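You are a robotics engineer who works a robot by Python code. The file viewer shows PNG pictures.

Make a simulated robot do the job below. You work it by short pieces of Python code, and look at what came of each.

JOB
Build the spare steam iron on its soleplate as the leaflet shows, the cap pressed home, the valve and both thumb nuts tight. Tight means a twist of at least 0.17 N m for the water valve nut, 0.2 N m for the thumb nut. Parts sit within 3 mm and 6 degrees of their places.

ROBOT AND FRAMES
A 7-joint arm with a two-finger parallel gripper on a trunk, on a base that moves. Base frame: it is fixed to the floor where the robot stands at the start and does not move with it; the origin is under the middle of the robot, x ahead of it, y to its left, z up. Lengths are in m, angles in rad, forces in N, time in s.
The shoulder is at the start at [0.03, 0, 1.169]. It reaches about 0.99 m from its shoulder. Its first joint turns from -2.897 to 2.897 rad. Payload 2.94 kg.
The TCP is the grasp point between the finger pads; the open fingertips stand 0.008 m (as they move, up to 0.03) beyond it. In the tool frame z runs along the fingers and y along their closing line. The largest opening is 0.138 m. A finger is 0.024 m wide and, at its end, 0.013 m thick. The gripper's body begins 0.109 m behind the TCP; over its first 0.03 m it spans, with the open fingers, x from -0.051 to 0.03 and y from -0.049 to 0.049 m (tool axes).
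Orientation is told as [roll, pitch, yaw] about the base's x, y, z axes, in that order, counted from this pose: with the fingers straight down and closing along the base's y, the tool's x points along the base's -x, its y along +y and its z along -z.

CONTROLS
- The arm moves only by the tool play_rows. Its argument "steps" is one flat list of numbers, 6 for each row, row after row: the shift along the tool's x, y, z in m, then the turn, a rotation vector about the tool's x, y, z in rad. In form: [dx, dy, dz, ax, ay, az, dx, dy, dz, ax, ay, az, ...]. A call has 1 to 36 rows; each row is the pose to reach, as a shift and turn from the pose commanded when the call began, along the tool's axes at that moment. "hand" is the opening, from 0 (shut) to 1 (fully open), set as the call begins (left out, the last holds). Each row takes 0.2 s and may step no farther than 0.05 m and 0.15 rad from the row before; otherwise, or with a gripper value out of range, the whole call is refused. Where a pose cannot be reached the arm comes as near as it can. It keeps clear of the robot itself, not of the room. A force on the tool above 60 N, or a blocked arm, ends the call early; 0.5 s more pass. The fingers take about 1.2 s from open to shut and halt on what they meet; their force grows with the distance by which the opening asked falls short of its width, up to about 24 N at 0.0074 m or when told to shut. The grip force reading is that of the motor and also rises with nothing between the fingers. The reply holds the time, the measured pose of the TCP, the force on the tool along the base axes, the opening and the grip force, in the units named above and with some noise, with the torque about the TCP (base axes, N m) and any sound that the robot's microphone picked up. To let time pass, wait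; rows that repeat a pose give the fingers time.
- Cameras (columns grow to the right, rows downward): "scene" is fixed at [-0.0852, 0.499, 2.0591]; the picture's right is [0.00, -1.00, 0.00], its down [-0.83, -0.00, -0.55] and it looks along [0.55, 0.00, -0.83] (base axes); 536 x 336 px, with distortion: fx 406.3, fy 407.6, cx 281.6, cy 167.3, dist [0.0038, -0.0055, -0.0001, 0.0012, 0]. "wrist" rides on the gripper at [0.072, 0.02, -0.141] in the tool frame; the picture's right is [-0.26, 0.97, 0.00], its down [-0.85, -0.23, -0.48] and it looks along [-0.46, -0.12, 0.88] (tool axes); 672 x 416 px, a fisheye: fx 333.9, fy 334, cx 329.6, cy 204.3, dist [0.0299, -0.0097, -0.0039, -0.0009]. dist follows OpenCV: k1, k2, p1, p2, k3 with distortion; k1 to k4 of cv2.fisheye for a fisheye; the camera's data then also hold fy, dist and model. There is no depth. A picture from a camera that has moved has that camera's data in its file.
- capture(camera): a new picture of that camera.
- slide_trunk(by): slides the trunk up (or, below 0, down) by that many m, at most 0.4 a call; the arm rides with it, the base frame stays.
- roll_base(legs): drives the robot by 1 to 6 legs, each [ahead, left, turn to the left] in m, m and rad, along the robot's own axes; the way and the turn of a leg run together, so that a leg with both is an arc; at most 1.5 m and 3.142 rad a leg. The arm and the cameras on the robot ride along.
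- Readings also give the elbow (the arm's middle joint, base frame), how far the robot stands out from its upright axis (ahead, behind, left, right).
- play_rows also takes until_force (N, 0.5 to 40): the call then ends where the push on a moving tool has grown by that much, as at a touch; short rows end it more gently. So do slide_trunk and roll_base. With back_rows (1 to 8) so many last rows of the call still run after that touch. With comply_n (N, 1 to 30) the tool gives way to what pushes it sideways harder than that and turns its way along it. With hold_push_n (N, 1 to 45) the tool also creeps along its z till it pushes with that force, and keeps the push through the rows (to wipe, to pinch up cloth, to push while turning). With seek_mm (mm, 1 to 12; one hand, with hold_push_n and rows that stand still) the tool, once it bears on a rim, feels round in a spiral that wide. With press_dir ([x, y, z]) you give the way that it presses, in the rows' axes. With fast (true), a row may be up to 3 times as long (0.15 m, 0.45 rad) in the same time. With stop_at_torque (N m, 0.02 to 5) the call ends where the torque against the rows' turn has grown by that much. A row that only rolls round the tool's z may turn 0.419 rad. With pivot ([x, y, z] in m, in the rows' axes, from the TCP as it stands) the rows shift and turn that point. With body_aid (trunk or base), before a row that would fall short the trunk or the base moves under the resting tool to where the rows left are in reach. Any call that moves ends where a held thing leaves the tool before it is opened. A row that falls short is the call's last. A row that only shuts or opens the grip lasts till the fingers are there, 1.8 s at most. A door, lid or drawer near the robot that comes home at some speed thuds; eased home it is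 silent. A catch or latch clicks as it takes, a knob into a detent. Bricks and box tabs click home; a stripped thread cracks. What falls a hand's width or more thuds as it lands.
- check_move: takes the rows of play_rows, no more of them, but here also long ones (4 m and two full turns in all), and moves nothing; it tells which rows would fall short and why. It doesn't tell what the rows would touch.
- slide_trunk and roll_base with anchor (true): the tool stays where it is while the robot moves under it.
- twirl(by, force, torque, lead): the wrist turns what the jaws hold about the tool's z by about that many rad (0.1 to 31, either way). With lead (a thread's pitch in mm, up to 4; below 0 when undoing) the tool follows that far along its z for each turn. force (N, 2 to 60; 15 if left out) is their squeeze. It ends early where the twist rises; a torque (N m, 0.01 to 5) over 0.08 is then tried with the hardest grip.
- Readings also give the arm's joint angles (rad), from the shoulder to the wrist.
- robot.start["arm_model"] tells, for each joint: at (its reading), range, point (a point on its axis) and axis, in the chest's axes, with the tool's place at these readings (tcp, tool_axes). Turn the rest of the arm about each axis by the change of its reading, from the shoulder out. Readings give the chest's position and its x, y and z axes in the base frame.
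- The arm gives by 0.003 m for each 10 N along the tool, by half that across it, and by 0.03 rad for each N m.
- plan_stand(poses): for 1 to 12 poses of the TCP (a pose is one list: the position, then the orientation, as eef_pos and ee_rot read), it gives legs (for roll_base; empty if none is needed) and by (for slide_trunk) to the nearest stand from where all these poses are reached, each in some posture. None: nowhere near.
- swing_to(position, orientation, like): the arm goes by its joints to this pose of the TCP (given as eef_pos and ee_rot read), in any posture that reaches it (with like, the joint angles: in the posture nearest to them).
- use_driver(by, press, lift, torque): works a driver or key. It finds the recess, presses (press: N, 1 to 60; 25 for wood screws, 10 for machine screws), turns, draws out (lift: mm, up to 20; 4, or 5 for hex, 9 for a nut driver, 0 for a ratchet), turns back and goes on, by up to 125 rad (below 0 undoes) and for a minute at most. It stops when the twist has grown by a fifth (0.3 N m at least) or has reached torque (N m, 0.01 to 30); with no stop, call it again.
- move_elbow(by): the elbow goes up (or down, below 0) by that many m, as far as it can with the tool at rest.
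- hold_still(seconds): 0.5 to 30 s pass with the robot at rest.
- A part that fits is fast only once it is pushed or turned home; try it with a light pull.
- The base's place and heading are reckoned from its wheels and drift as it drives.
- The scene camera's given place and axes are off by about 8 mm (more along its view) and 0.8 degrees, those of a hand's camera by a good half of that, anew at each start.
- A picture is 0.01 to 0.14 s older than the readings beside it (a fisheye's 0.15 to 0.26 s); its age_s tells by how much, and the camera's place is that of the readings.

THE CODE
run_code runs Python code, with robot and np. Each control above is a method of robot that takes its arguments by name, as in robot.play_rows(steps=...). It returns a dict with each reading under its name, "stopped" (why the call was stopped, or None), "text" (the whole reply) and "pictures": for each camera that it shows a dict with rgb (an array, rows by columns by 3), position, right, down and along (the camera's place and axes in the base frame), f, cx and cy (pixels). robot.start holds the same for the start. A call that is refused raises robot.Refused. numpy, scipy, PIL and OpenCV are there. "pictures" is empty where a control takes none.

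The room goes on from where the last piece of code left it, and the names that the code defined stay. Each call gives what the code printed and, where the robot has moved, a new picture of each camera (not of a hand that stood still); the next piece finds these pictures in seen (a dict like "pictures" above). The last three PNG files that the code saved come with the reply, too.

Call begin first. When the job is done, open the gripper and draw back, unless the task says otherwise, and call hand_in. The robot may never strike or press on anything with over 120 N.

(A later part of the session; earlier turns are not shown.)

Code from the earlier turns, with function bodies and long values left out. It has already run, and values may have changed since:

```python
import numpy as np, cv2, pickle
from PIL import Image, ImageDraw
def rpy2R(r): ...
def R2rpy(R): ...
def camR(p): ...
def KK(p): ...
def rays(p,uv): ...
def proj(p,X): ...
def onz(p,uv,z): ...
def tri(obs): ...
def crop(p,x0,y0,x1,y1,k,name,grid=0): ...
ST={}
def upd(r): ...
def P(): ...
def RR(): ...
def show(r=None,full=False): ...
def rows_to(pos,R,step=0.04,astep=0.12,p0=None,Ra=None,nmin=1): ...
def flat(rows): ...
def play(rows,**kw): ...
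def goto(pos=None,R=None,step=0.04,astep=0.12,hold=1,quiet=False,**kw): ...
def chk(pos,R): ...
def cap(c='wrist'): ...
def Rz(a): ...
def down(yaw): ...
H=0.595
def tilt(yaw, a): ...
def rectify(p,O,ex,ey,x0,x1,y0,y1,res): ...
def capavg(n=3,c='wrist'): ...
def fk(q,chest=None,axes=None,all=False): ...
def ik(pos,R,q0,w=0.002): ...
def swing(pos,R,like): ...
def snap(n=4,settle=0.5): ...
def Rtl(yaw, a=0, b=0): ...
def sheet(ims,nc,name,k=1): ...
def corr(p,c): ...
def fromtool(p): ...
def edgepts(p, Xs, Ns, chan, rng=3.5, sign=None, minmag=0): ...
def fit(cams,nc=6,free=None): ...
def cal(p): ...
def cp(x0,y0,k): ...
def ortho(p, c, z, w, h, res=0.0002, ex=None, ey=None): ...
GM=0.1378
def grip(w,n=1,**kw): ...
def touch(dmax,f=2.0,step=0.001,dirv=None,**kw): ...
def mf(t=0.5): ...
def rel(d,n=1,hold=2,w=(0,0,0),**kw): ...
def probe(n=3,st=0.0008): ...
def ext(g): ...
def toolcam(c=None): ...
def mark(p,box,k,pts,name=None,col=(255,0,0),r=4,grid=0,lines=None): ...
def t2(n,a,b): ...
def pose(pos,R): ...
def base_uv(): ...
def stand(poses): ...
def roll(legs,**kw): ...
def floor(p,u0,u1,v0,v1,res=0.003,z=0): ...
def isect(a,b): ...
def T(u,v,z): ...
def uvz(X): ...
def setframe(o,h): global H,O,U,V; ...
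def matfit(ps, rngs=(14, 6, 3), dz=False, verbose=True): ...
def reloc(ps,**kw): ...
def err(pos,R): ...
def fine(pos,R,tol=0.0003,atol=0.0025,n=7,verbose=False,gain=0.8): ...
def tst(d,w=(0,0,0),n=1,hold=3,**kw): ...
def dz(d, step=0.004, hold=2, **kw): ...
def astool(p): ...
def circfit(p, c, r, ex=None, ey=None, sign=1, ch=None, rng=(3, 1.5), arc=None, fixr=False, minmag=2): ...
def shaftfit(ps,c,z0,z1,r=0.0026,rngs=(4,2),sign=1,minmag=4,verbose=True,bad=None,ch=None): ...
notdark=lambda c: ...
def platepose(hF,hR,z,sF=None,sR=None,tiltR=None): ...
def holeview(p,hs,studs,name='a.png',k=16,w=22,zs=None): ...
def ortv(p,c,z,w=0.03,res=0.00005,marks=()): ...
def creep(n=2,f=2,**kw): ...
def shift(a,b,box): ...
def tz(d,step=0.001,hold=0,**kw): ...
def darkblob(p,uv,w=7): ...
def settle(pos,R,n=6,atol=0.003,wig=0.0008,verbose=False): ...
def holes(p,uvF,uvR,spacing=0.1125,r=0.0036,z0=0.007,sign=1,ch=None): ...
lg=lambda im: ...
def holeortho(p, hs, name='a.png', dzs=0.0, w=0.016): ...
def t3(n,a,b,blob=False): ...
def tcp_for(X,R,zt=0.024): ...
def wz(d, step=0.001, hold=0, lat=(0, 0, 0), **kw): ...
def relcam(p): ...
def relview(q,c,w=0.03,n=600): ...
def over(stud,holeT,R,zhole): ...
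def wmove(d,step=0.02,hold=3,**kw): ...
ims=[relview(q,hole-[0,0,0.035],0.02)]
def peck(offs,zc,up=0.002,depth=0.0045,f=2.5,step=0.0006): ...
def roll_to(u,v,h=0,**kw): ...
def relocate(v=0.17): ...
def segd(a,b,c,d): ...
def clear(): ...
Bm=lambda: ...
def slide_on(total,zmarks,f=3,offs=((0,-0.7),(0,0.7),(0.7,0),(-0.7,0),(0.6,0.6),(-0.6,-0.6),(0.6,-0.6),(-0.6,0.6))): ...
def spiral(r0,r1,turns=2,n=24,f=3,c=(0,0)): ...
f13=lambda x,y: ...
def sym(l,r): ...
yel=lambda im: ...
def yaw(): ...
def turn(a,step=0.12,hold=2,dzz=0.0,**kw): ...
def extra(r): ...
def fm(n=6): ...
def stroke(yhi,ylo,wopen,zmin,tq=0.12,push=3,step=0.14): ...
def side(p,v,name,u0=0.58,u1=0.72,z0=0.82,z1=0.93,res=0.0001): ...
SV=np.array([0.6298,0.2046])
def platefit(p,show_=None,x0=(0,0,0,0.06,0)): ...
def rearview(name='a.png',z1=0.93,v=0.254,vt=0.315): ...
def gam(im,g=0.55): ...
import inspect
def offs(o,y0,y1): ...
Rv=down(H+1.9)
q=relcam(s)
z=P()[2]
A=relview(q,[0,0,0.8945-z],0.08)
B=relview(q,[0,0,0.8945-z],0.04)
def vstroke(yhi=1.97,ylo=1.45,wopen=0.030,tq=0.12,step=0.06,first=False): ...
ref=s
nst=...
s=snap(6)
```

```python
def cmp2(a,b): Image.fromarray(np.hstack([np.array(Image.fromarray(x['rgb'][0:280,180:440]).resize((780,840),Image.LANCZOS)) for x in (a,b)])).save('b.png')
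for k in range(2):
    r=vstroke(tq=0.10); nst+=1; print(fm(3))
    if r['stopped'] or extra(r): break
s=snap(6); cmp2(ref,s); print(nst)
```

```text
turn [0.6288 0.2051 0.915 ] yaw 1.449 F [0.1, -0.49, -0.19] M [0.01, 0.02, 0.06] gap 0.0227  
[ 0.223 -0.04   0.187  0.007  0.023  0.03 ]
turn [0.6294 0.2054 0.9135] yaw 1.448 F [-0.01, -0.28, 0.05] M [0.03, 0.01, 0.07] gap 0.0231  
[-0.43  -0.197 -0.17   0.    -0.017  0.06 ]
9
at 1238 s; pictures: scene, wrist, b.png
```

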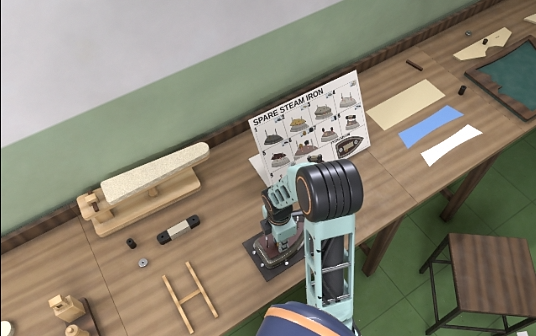

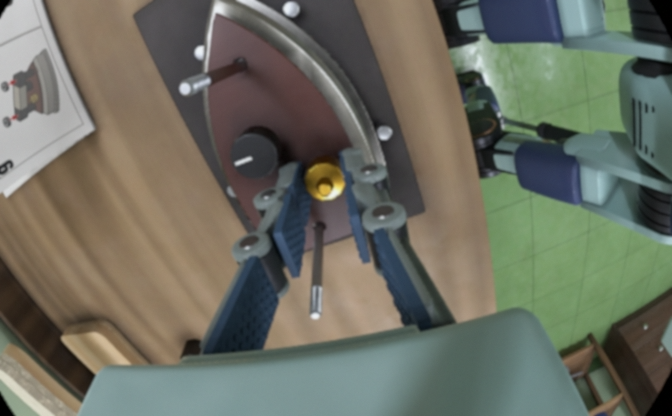

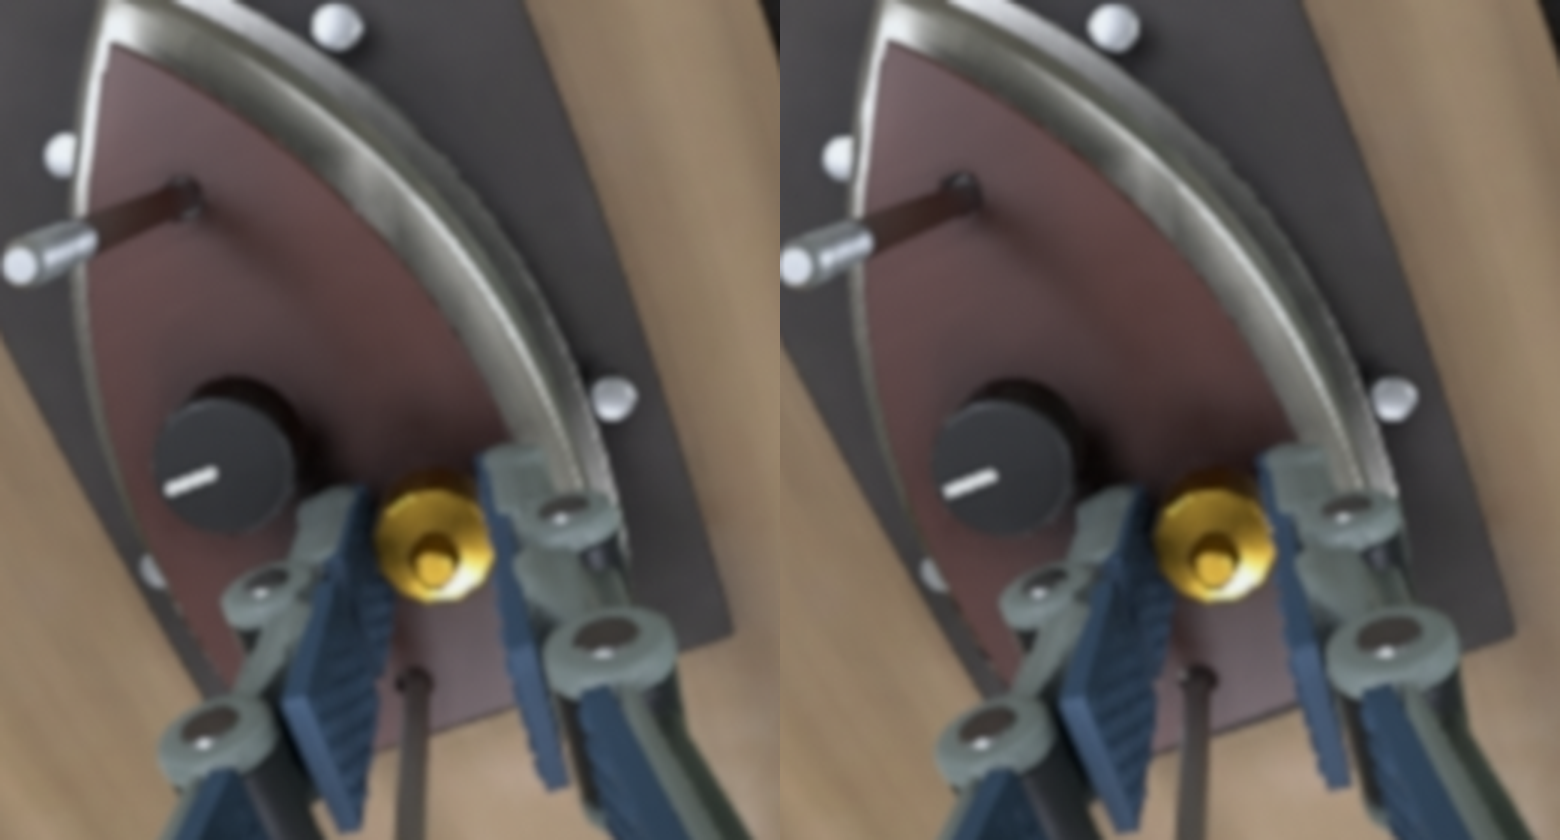

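```python
for k in range(2):
    r=vstroke(tq=0.22,step=0.04); nst+=1; print(fm(4))
    if r['stopped'] or extra(r): break
s=snap(6); cmp2(ref,s); print(nst)
```

```text
turn [0.6301 0.2049 0.9135] yaw 1.457 F [0.2, 2.59, -0.12] M [-0.04, 0.02, 0.04] gap 0.0227  heard: pop
[ 0.015  2.66  -0.025  0.018  0.032  0.005]
10
at 1249 s; pictures: scene, wrist, b.png
```

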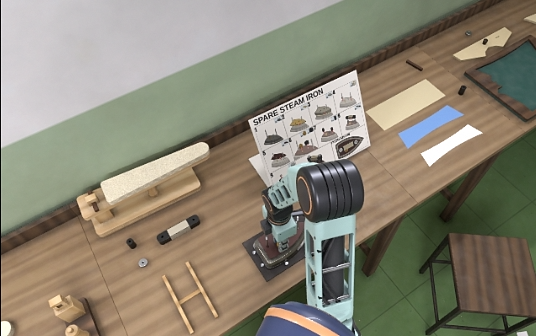

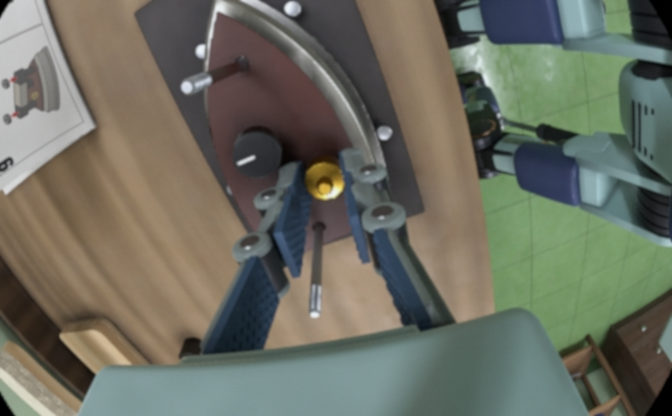

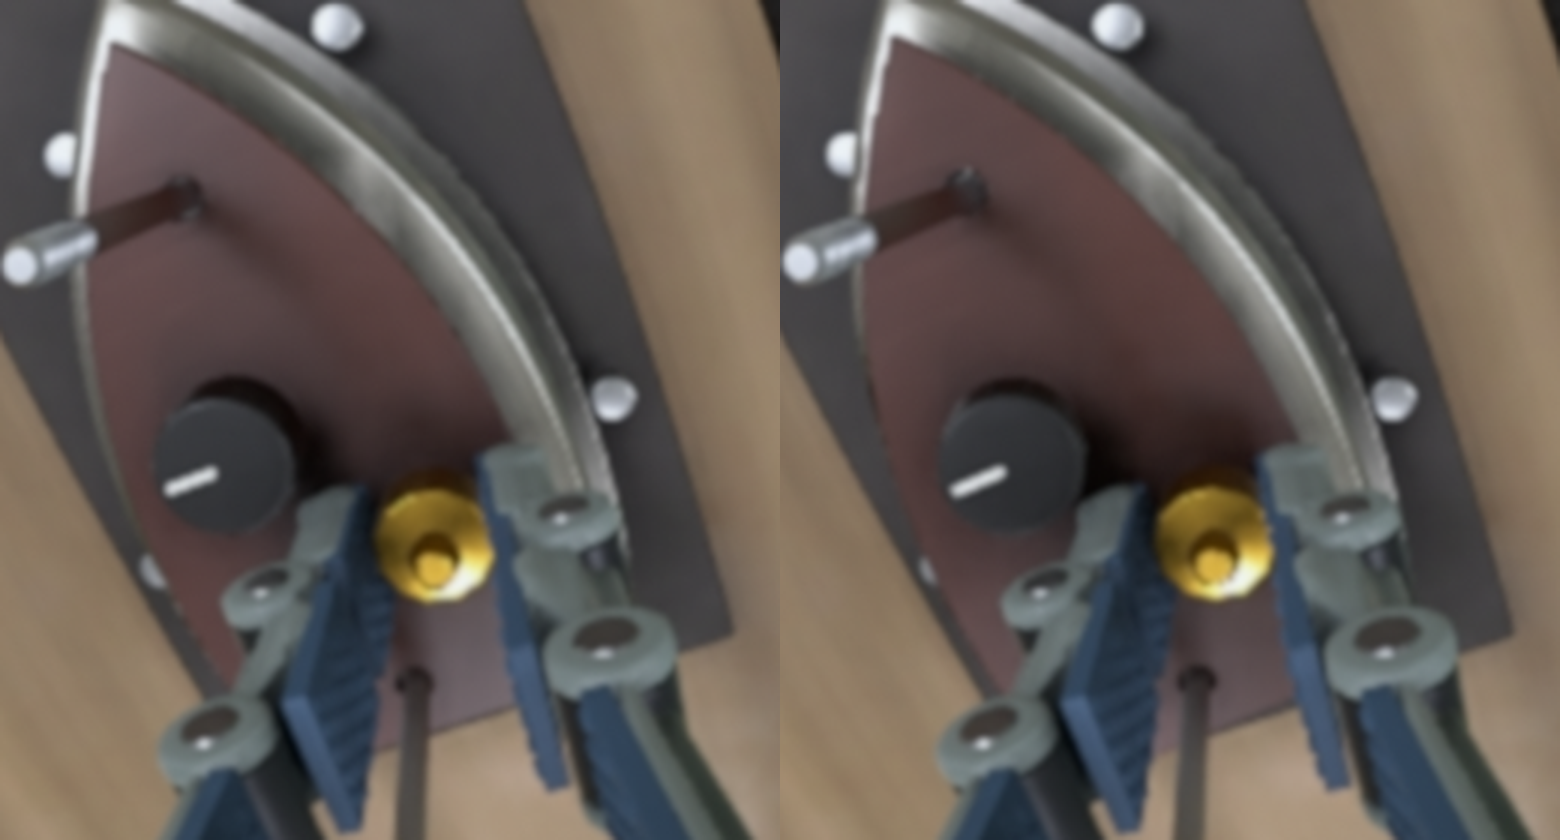

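```python
def vback(a=0.52,wopen=0.030,ylo=1.45):
    r=turn(-a,step=0.1,hold=2)
    F=mf(); lat=np.r_[F[:2],0]/9000 if np.hypot(*F[:2])>1.5 else np.zeros(3)
    play([list(np.r_[RR().T@lat,0,0,0])]); grip(wopen,2)
    a=yaw()-ylo; n=3; r=play([[0,0,0,0,0,a*(i+1)/n] for i in range(n)]+[[0,0,0,0,0,a]])
for k in range(4):
    if k: grip(0.0,3)
    vback(); nst-=1
s=snap(6); cmp2(ref,s); print(nst)
import os; print(sorted(os.listdir('.')))
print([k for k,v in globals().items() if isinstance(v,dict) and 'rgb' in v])
```

```text
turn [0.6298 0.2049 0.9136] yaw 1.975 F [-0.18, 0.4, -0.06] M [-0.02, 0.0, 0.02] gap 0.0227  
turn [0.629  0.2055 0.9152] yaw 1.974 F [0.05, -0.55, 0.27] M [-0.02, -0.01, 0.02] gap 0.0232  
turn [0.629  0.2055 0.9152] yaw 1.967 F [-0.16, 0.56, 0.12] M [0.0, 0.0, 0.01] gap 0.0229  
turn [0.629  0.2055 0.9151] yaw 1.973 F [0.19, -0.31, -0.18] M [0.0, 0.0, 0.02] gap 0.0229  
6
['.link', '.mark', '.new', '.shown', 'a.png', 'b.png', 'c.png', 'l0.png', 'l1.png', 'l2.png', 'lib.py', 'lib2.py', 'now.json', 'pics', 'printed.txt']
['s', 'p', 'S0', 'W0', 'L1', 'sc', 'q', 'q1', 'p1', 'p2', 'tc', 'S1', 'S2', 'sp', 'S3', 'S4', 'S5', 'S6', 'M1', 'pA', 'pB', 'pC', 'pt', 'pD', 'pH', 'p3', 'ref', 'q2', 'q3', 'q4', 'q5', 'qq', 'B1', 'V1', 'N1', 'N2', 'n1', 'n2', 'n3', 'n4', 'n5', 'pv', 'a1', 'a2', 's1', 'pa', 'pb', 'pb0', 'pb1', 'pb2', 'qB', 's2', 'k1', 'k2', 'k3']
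at 1270 s; pictures: scene, wrist, b.png
```

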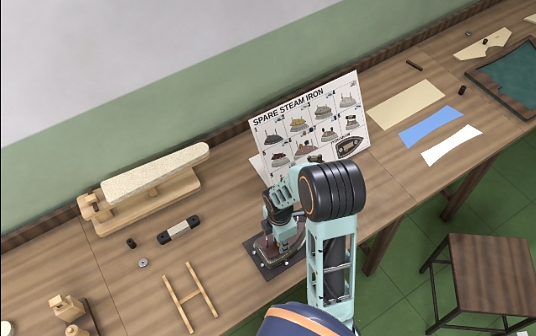

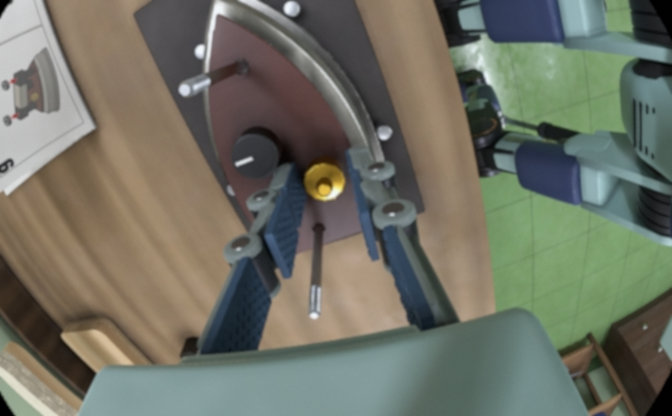

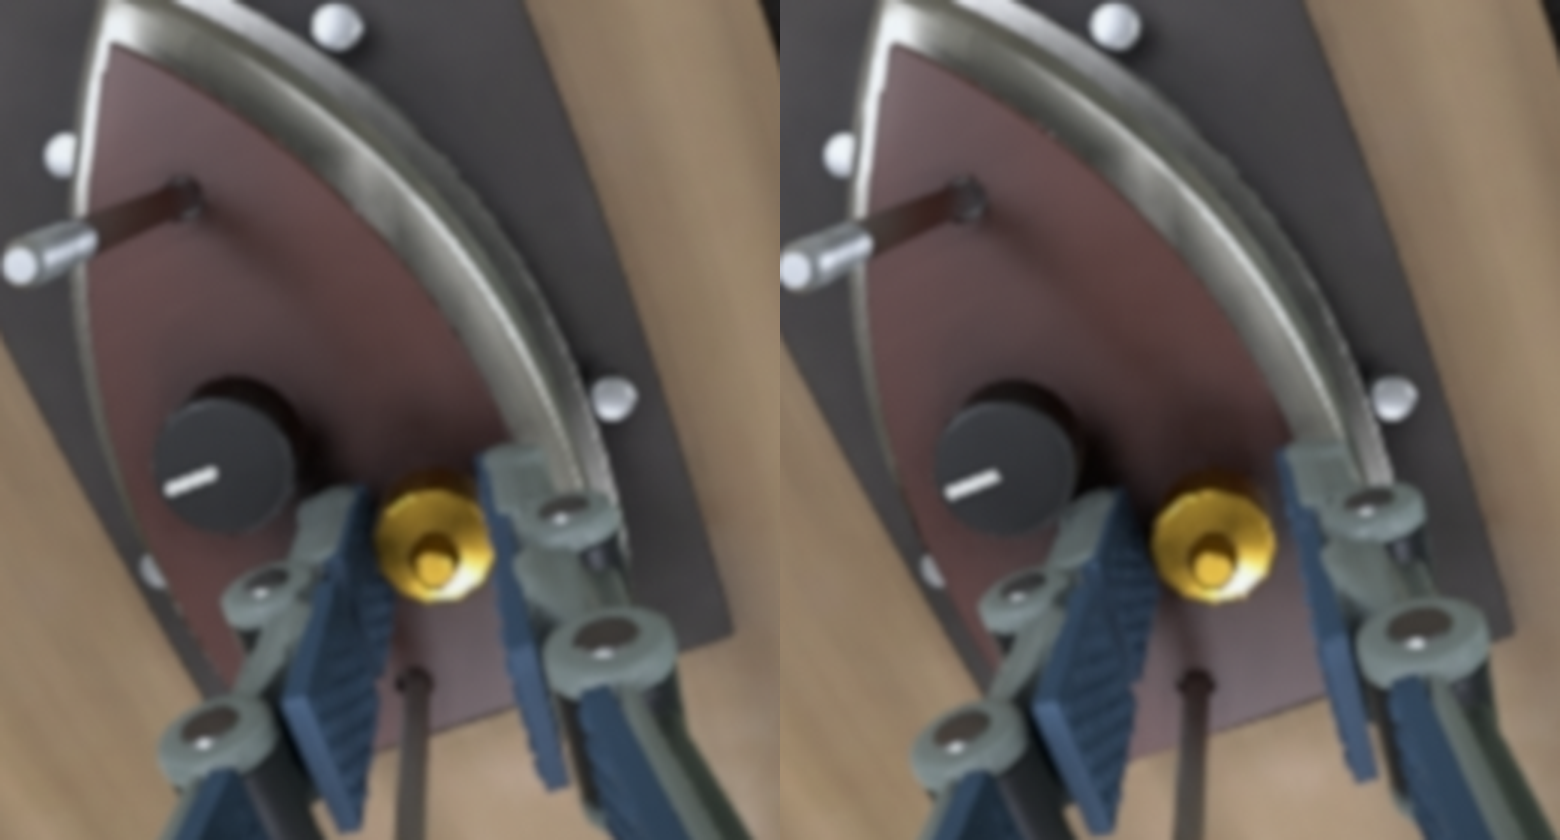

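```python
for n in ['l0.png','l1.png','l2.png']: print(n,Image.open(n).size)
print(os.getcwd())
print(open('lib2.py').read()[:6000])
for n,m in zip(['l0.png','l1.png','l2.png'],'abc'): Image.open(n).save(m+'.png')
```

```text
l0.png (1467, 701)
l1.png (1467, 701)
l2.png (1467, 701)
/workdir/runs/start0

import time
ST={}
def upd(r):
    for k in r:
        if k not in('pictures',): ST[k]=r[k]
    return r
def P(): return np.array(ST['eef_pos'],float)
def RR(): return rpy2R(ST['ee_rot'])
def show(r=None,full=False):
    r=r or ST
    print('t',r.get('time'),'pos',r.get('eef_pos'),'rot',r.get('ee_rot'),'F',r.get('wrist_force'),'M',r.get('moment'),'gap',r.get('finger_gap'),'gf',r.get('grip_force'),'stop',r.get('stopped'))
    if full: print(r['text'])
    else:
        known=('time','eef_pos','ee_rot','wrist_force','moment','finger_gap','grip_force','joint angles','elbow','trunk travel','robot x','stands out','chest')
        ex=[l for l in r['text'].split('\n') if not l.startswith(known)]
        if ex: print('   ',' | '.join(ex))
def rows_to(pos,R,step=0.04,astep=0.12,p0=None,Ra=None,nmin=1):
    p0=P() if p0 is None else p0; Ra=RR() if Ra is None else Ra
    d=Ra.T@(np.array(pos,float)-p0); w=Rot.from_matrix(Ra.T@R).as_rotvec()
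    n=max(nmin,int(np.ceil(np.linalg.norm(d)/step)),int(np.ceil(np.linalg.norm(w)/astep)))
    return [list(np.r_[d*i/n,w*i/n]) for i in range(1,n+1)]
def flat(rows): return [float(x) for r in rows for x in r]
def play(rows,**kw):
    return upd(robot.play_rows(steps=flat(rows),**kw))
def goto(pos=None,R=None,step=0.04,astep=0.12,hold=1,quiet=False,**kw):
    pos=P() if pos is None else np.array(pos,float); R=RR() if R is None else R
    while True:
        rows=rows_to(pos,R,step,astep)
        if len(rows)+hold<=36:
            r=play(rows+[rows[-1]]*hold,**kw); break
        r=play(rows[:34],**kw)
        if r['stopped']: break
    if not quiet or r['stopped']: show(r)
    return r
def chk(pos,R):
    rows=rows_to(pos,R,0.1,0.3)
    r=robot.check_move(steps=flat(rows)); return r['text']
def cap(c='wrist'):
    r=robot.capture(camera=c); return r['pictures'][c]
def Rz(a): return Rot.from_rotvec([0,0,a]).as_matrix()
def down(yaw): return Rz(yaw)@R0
at 1270 s; pictures: a.png, b.png, c.png
```

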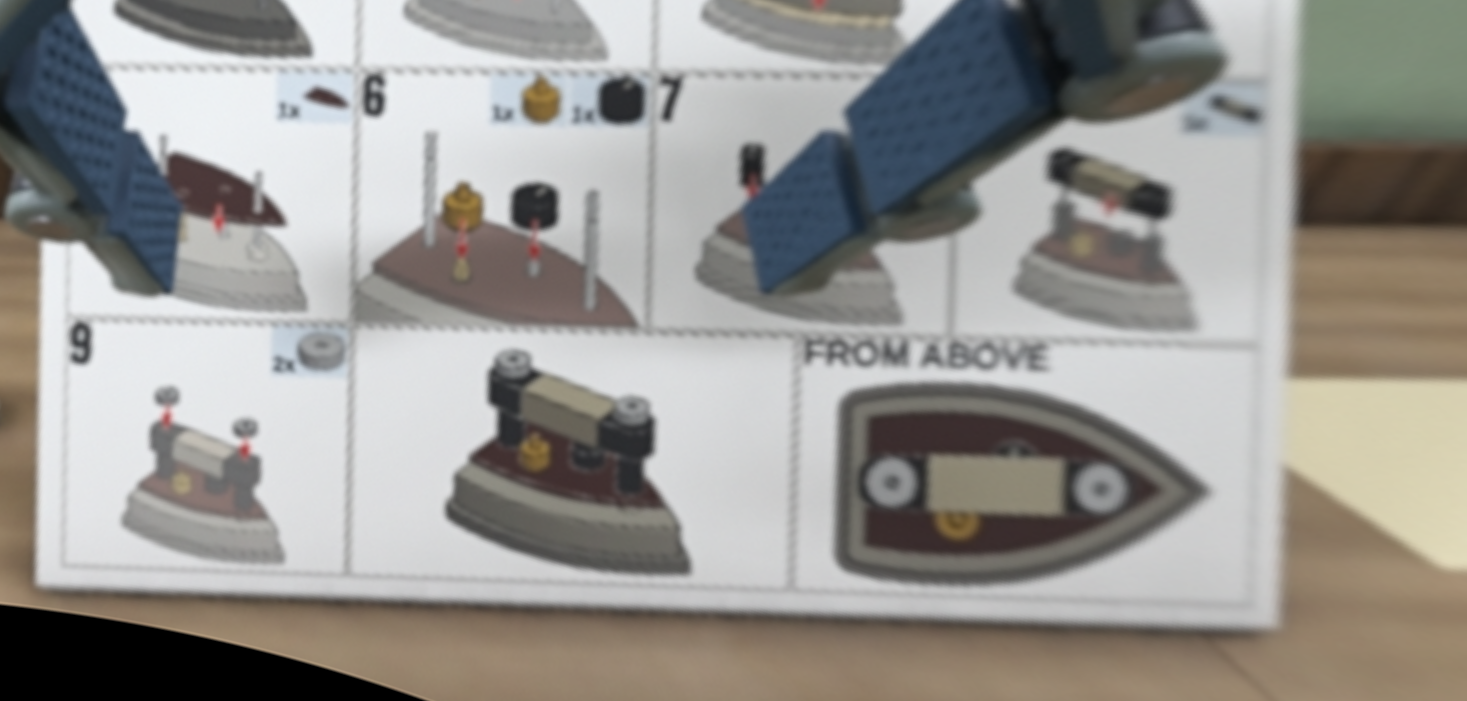

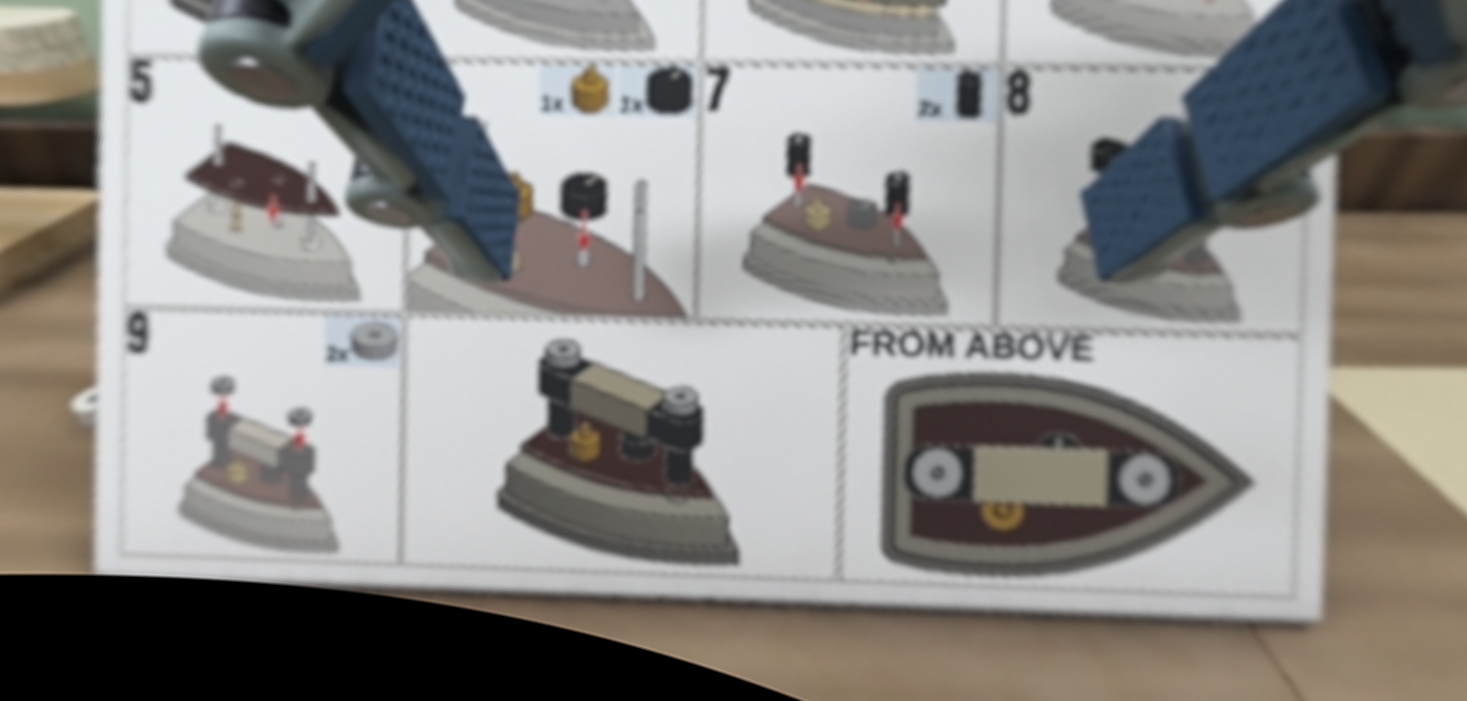

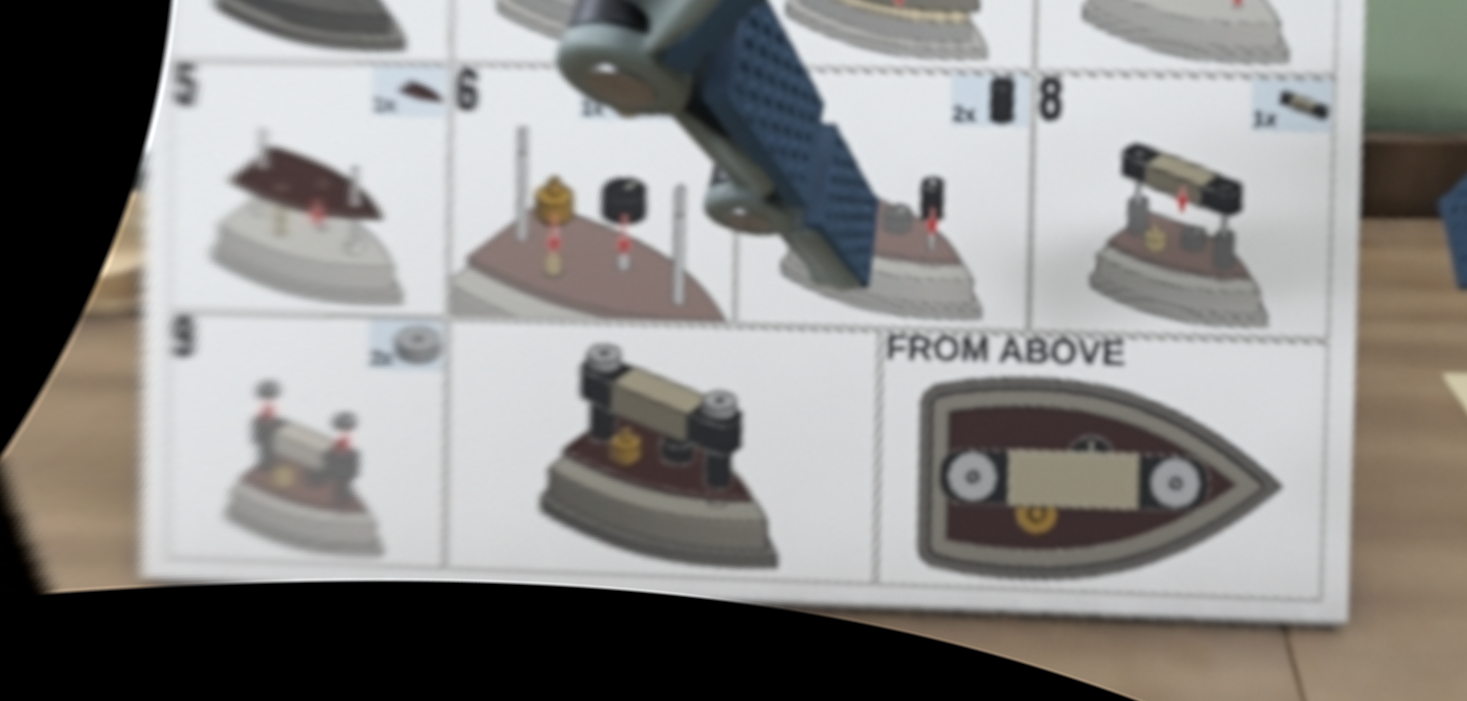

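```python
wz(-0.035,0.006)
goto(T(0.64,0.195,0.955),down(H+1.75),step=0.01,until_force=3,quiet=True)
grip(0.0,3)
Rk=down(H+1.75)
goto(T(0.6602,0.1752,0.95),Rk,step=0.01,until_force=3,quiet=True)
s=snap(8); q=relcam(s); z=P()[2]; print(uvz(P()),yaw(),ST['finger_gap'])
A=relview(q,[0,0,0.895-z],0.05)
Image.fromarray(gam(A)).save('a.png')
```

```text
wz [0.6297 0.2053 0.9495] F [-0.2, 0.3, 0.8] M [-0.02, 0.0, 0.01] gap 0.0296 
[0.6605 0.1741 0.9508] 1.7517150557625794 0.0003
at 1275 s; pictures: scene, wrist, a.png
```

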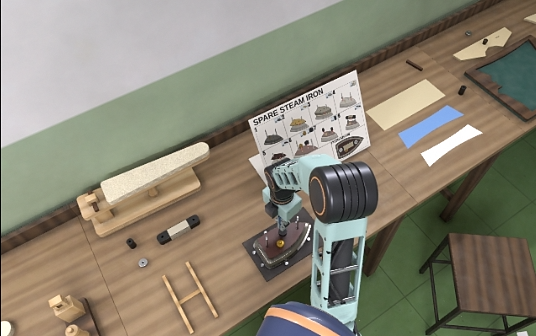

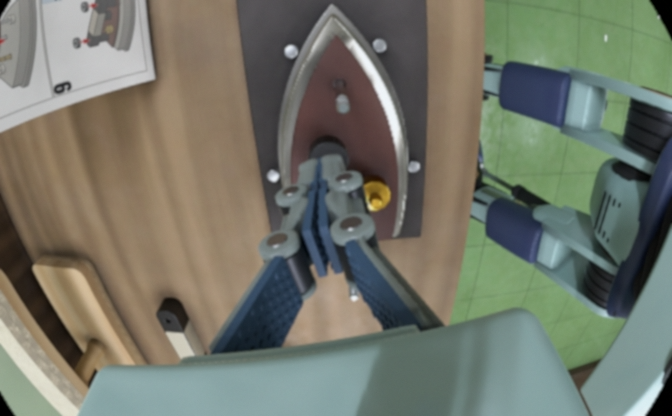

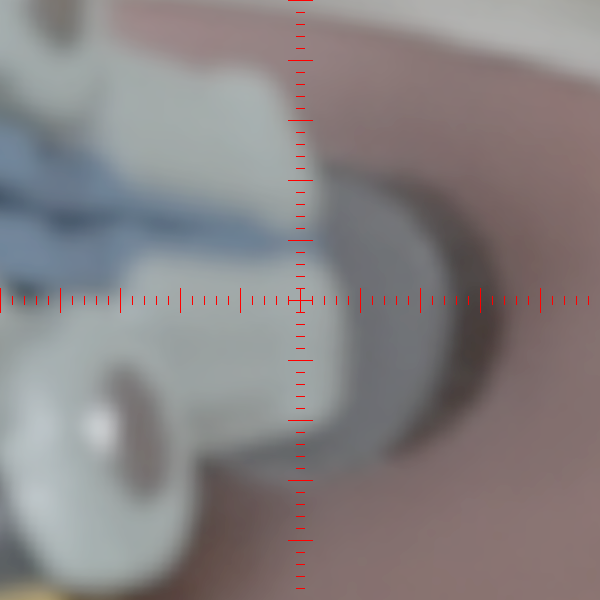

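```python
wmove([-0.0015,0.0005,-0.02],step=0.005,until_force=3)
r=wz(0.012,0.0006,until_force=12); print(extra(r)); print(uvz(P()),mf())
r=wz(-0.05,0.006); print(extra(r))
grip(0.06)
s=snap(8); q=relcam(s); z=P()[2]; print(uvz(P()),yaw(),ST['finger_gap'])
A=relview(q,[0,0,0.895-z],0.05)
Image.fromarray(gam(A)).save('a.png')
```

```text
wz [0.6591 0.1758 0.9236] F [0.4, 0.4, 1.0] M [0.01, -0.01, 0.01] gap 0.0003 stopped in row 20: the force on the tool changed by as much 
heard: snap
[0.6591 0.1758 0.9236] [-0.21 -0.32  0.27]
wz [0.6603 0.1765 0.9741] F [-1.0, -0.1, 0.1] M [0.01, 0.0, -0.02] gap 0.0003 

[0.6604 0.1764 0.9741] 1.7517150557625794 0.0595
at 1286 s; pictures: scene, wrist, a.png
```

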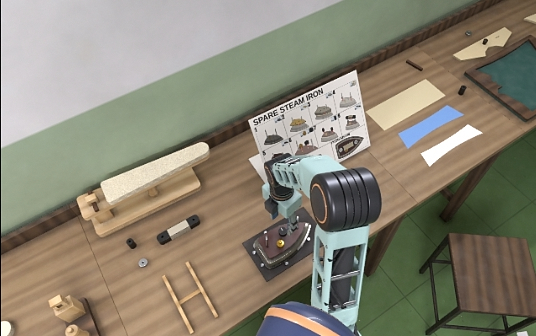

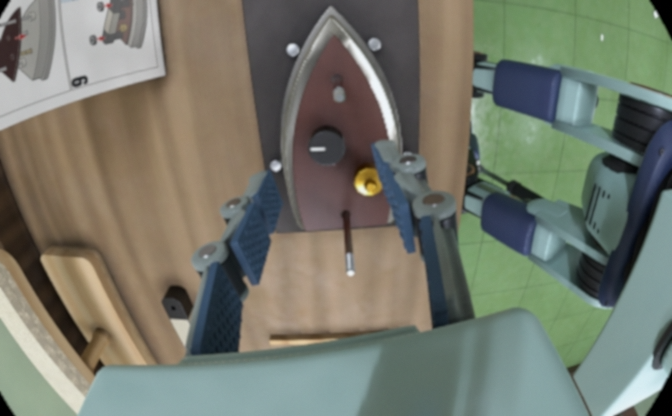

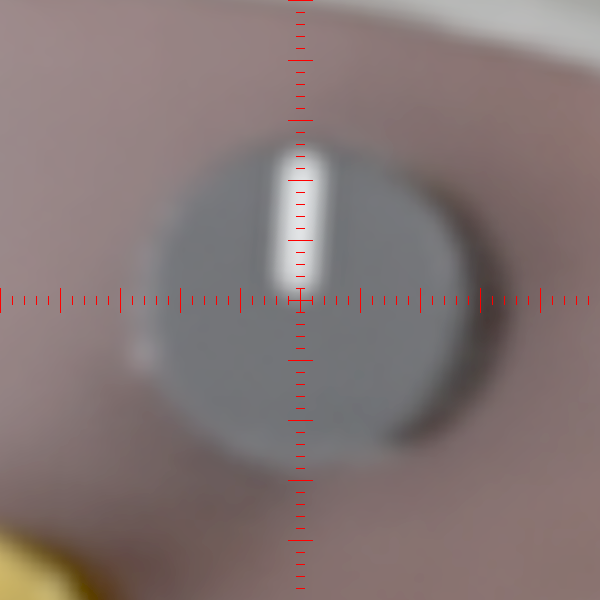

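```python
grip(0.030)
Rv=down(H+1.9)
goto(T(0.6295,0.2050,0.96),Rv,step=0.01,until_force=3,quiet=True)
settle(T(0.6295,0.2050,0.94),Rv,3)
r=wz(P()[2]-0.9150,0.002,until_force=3)
r=vstroke(first=True,tq=0.06); nst+=1; print(fm(4))
r=vstroke(ylo=1.71,tq=0.06); nst+=0.5; print(fm(4))
grip(0.030,2); r=wz(-0.04,0.006); print(extra(r))
goto(T(0.66,0.25,1.03),down(H+1.2),quiet=True)
print(base_uv())
```

```text
settled; rot err [ 0.6  0.8 -1.7] res [-0.2 -0.4  1. ]
wz [0.6297 0.2058 0.9148] F [0.1, -0.1, 0.1] M [-0.01, -0.01, 0.01] gap 0.0294 
turn [0.6304 0.2058 0.9153] yaw 1.459 F [0.3, -3.38, 0.38] M [-0.09, -0.04, 0.01] gap 0.0227  
[-0.02  -3.153  0.045 -0.02  -0.012 -0.008]
turn [0.6291 0.2054 0.9145] yaw 1.706 F [0.2, -3.74, -0.22] M [-0.04, -0.04, 0.02] gap 0.0229  
[-0.048 -3.168 -0.065 -0.012 -0.048  0.028]
wz [0.6298 0.2043 0.955 ] F [-0.1, 0.1, 0.6] M [0.0, -0.01, 0.04] gap 0.0301 

[0.2694 0.3054 0.0137]
at 1316 s; pictures: scene, wrist
```

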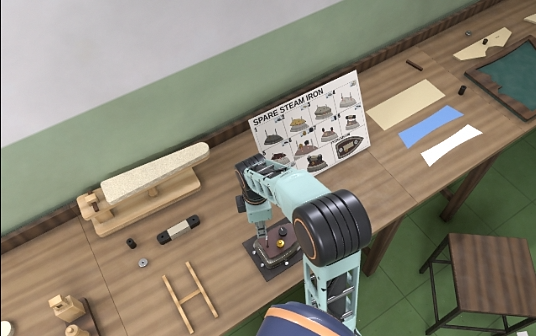

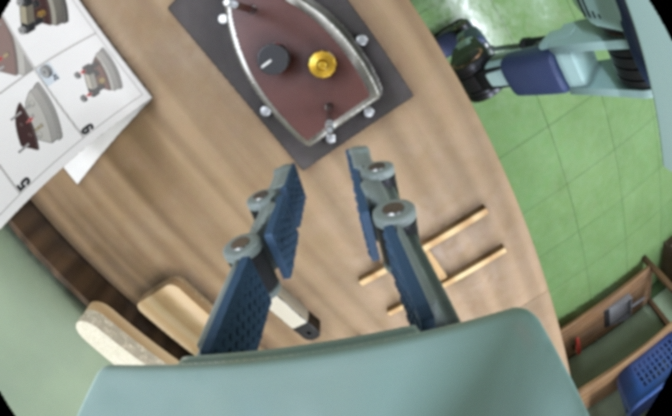

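```python
grip(GM)
goto(T(0.78,0.46,1.05),Rtl(H+0.3,0.1),astep=0.14,quiet=True)
goto(T(0.84,0.54,1.0),Rtl(H+0.3,0.2),astep=0.1,quiet=True)
w1=cal(snap(8))
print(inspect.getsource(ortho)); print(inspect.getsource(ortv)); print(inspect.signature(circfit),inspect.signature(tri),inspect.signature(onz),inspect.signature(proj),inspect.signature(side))
Image.fromarray(w1['rgb']).resize((1344,832),Image.LANCZOS).save('a.png')
```

```text
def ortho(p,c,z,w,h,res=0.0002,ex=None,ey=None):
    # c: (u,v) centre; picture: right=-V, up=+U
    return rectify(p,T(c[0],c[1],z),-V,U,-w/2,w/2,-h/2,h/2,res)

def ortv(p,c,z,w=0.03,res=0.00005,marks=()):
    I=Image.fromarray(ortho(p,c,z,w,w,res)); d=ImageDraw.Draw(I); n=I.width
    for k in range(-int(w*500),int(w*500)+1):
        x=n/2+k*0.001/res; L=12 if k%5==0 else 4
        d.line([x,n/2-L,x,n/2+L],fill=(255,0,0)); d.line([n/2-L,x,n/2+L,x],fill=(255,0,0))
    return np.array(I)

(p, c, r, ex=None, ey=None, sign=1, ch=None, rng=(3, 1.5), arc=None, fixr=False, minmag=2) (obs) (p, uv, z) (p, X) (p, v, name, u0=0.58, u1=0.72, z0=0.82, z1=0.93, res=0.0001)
at 1321 s; pictures: scene, wrist, a.png
```

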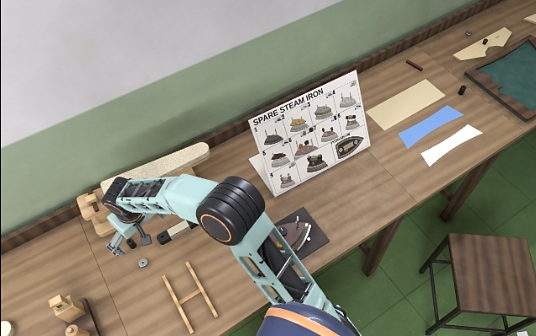

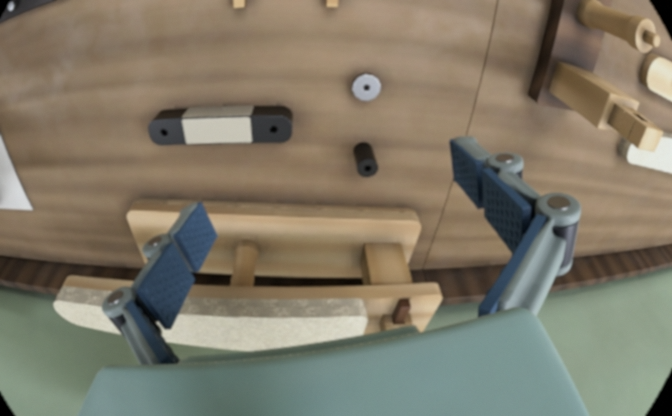

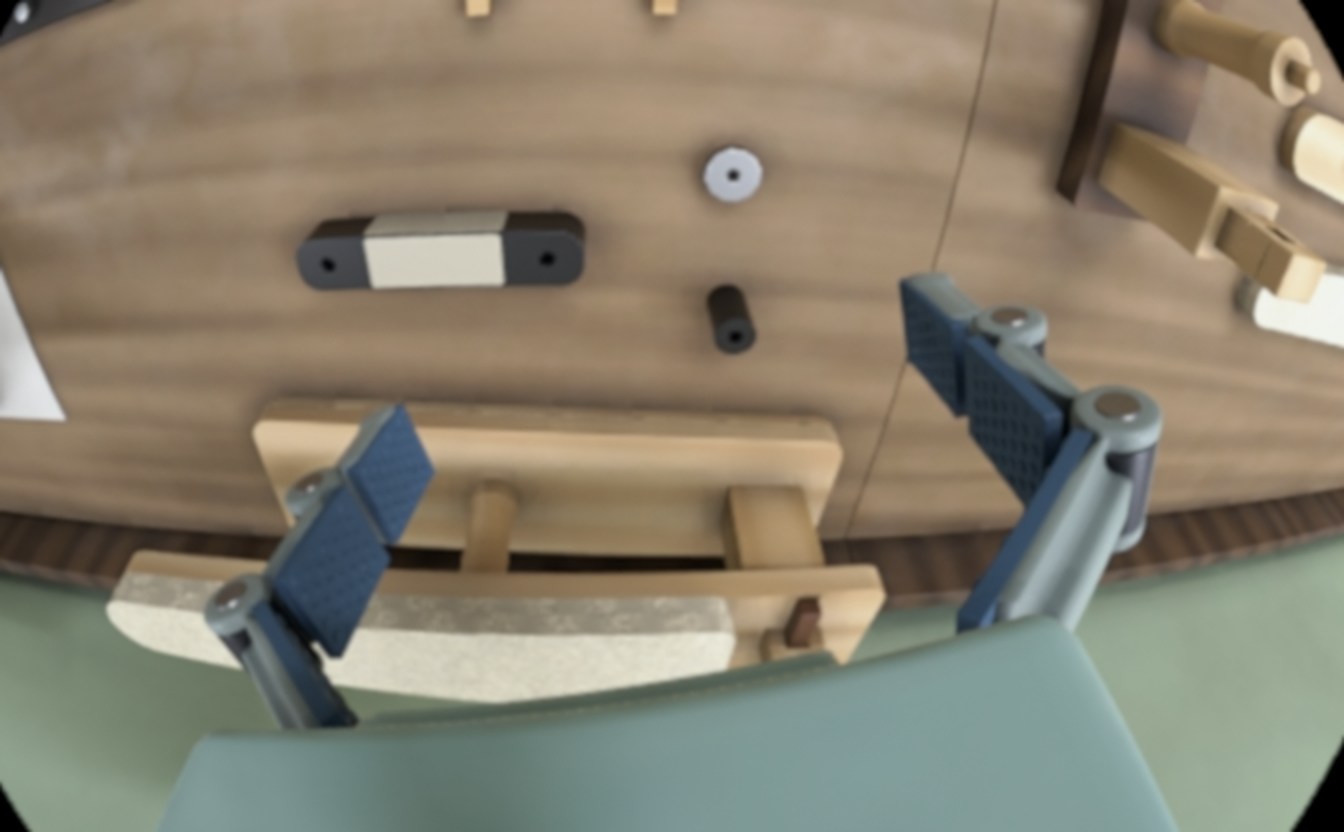

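```python
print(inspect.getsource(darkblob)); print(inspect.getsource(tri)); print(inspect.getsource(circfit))
goto(T(0.85,0.43,0.96),Rtl(H+0.3,0.2),quiet=True)
w2=cal(snap(8))
goto(T(0.87,0.60,0.95),Rtl(H+0.3,0.25),quiet=True)
w3=cal(snap(8))
Image.fromarray(np.hstack([w2['rgb'],w3['rgb']])).save('a.png')
ims=[]
for w in (w1,w2,w3):
    ims.append(np.hstack([gam(ortv(w,(0.926,0.58),0.8545,0.04,0.0001)),gam(ortv(w,(0.843,0.575),0.83,0.04,0.0001)),gam(ortv(w,(0.878,0.386),0.848,0.04,0.0001)),gam(ortv(w,(0.878,0.498),0.848,0.04,0.0001))]))
Image.fromarray(np.vstack(ims)).save('b.png')
```

```text
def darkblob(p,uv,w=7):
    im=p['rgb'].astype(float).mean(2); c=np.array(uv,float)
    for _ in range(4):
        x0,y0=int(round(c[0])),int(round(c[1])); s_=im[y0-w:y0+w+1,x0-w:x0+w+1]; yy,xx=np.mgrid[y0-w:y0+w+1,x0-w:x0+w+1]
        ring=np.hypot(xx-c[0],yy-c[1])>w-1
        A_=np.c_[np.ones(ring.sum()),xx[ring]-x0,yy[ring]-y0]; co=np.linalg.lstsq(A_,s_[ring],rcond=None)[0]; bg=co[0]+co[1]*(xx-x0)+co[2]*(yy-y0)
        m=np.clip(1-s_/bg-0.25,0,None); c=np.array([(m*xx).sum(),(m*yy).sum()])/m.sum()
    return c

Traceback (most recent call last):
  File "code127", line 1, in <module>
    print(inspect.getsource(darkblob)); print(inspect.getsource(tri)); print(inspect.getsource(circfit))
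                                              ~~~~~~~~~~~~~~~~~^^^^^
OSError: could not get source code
at 1321 s; pictures: none, as the robot has not moved
```

```python
L=open('lib.py').read(); i=L.find('def tri'); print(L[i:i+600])
goto(T(0.85,0.43,0.96),Rtl(H+0.3,0.2),quiet=True)
w2=cal(snap(8))
goto(T(0.87,0.60,0.95),Rtl(H+0.3,0.25),quiet=True)
w3=cal(snap(8))
Image.fromarray(np.hstack([w2['rgb'],w3['rgb']])).save('a.png')
ims=[]
for w in (w1,w2,w3):
    ims.append(np.hstack([gam(ortv(w,(0.926,0.58),0.8545,0.04,0.0001)),gam(ortv(w,(0.843,0.575),0.83,0.04,0.0001)),gam(ortv(w,(0.878,0.386),0.848,0.04,0.0001)),gam(ortv(w,(0.878,0.498),0.848,0.04,0.0001))]))
Image.fromarray(np.vstack(ims)).save('b.png')
```

```text
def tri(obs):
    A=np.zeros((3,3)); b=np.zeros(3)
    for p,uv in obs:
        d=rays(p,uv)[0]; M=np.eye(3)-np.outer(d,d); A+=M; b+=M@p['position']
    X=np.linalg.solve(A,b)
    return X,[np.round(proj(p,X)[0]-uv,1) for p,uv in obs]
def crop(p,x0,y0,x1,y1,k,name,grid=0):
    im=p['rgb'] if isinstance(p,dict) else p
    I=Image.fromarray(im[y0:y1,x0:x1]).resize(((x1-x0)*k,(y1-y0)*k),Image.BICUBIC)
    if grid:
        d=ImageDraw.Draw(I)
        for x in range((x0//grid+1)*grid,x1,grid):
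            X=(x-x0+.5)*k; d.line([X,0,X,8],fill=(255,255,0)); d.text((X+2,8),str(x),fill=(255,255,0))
at 1324 s; pictures: scene, wrist, a.png, b.png
```

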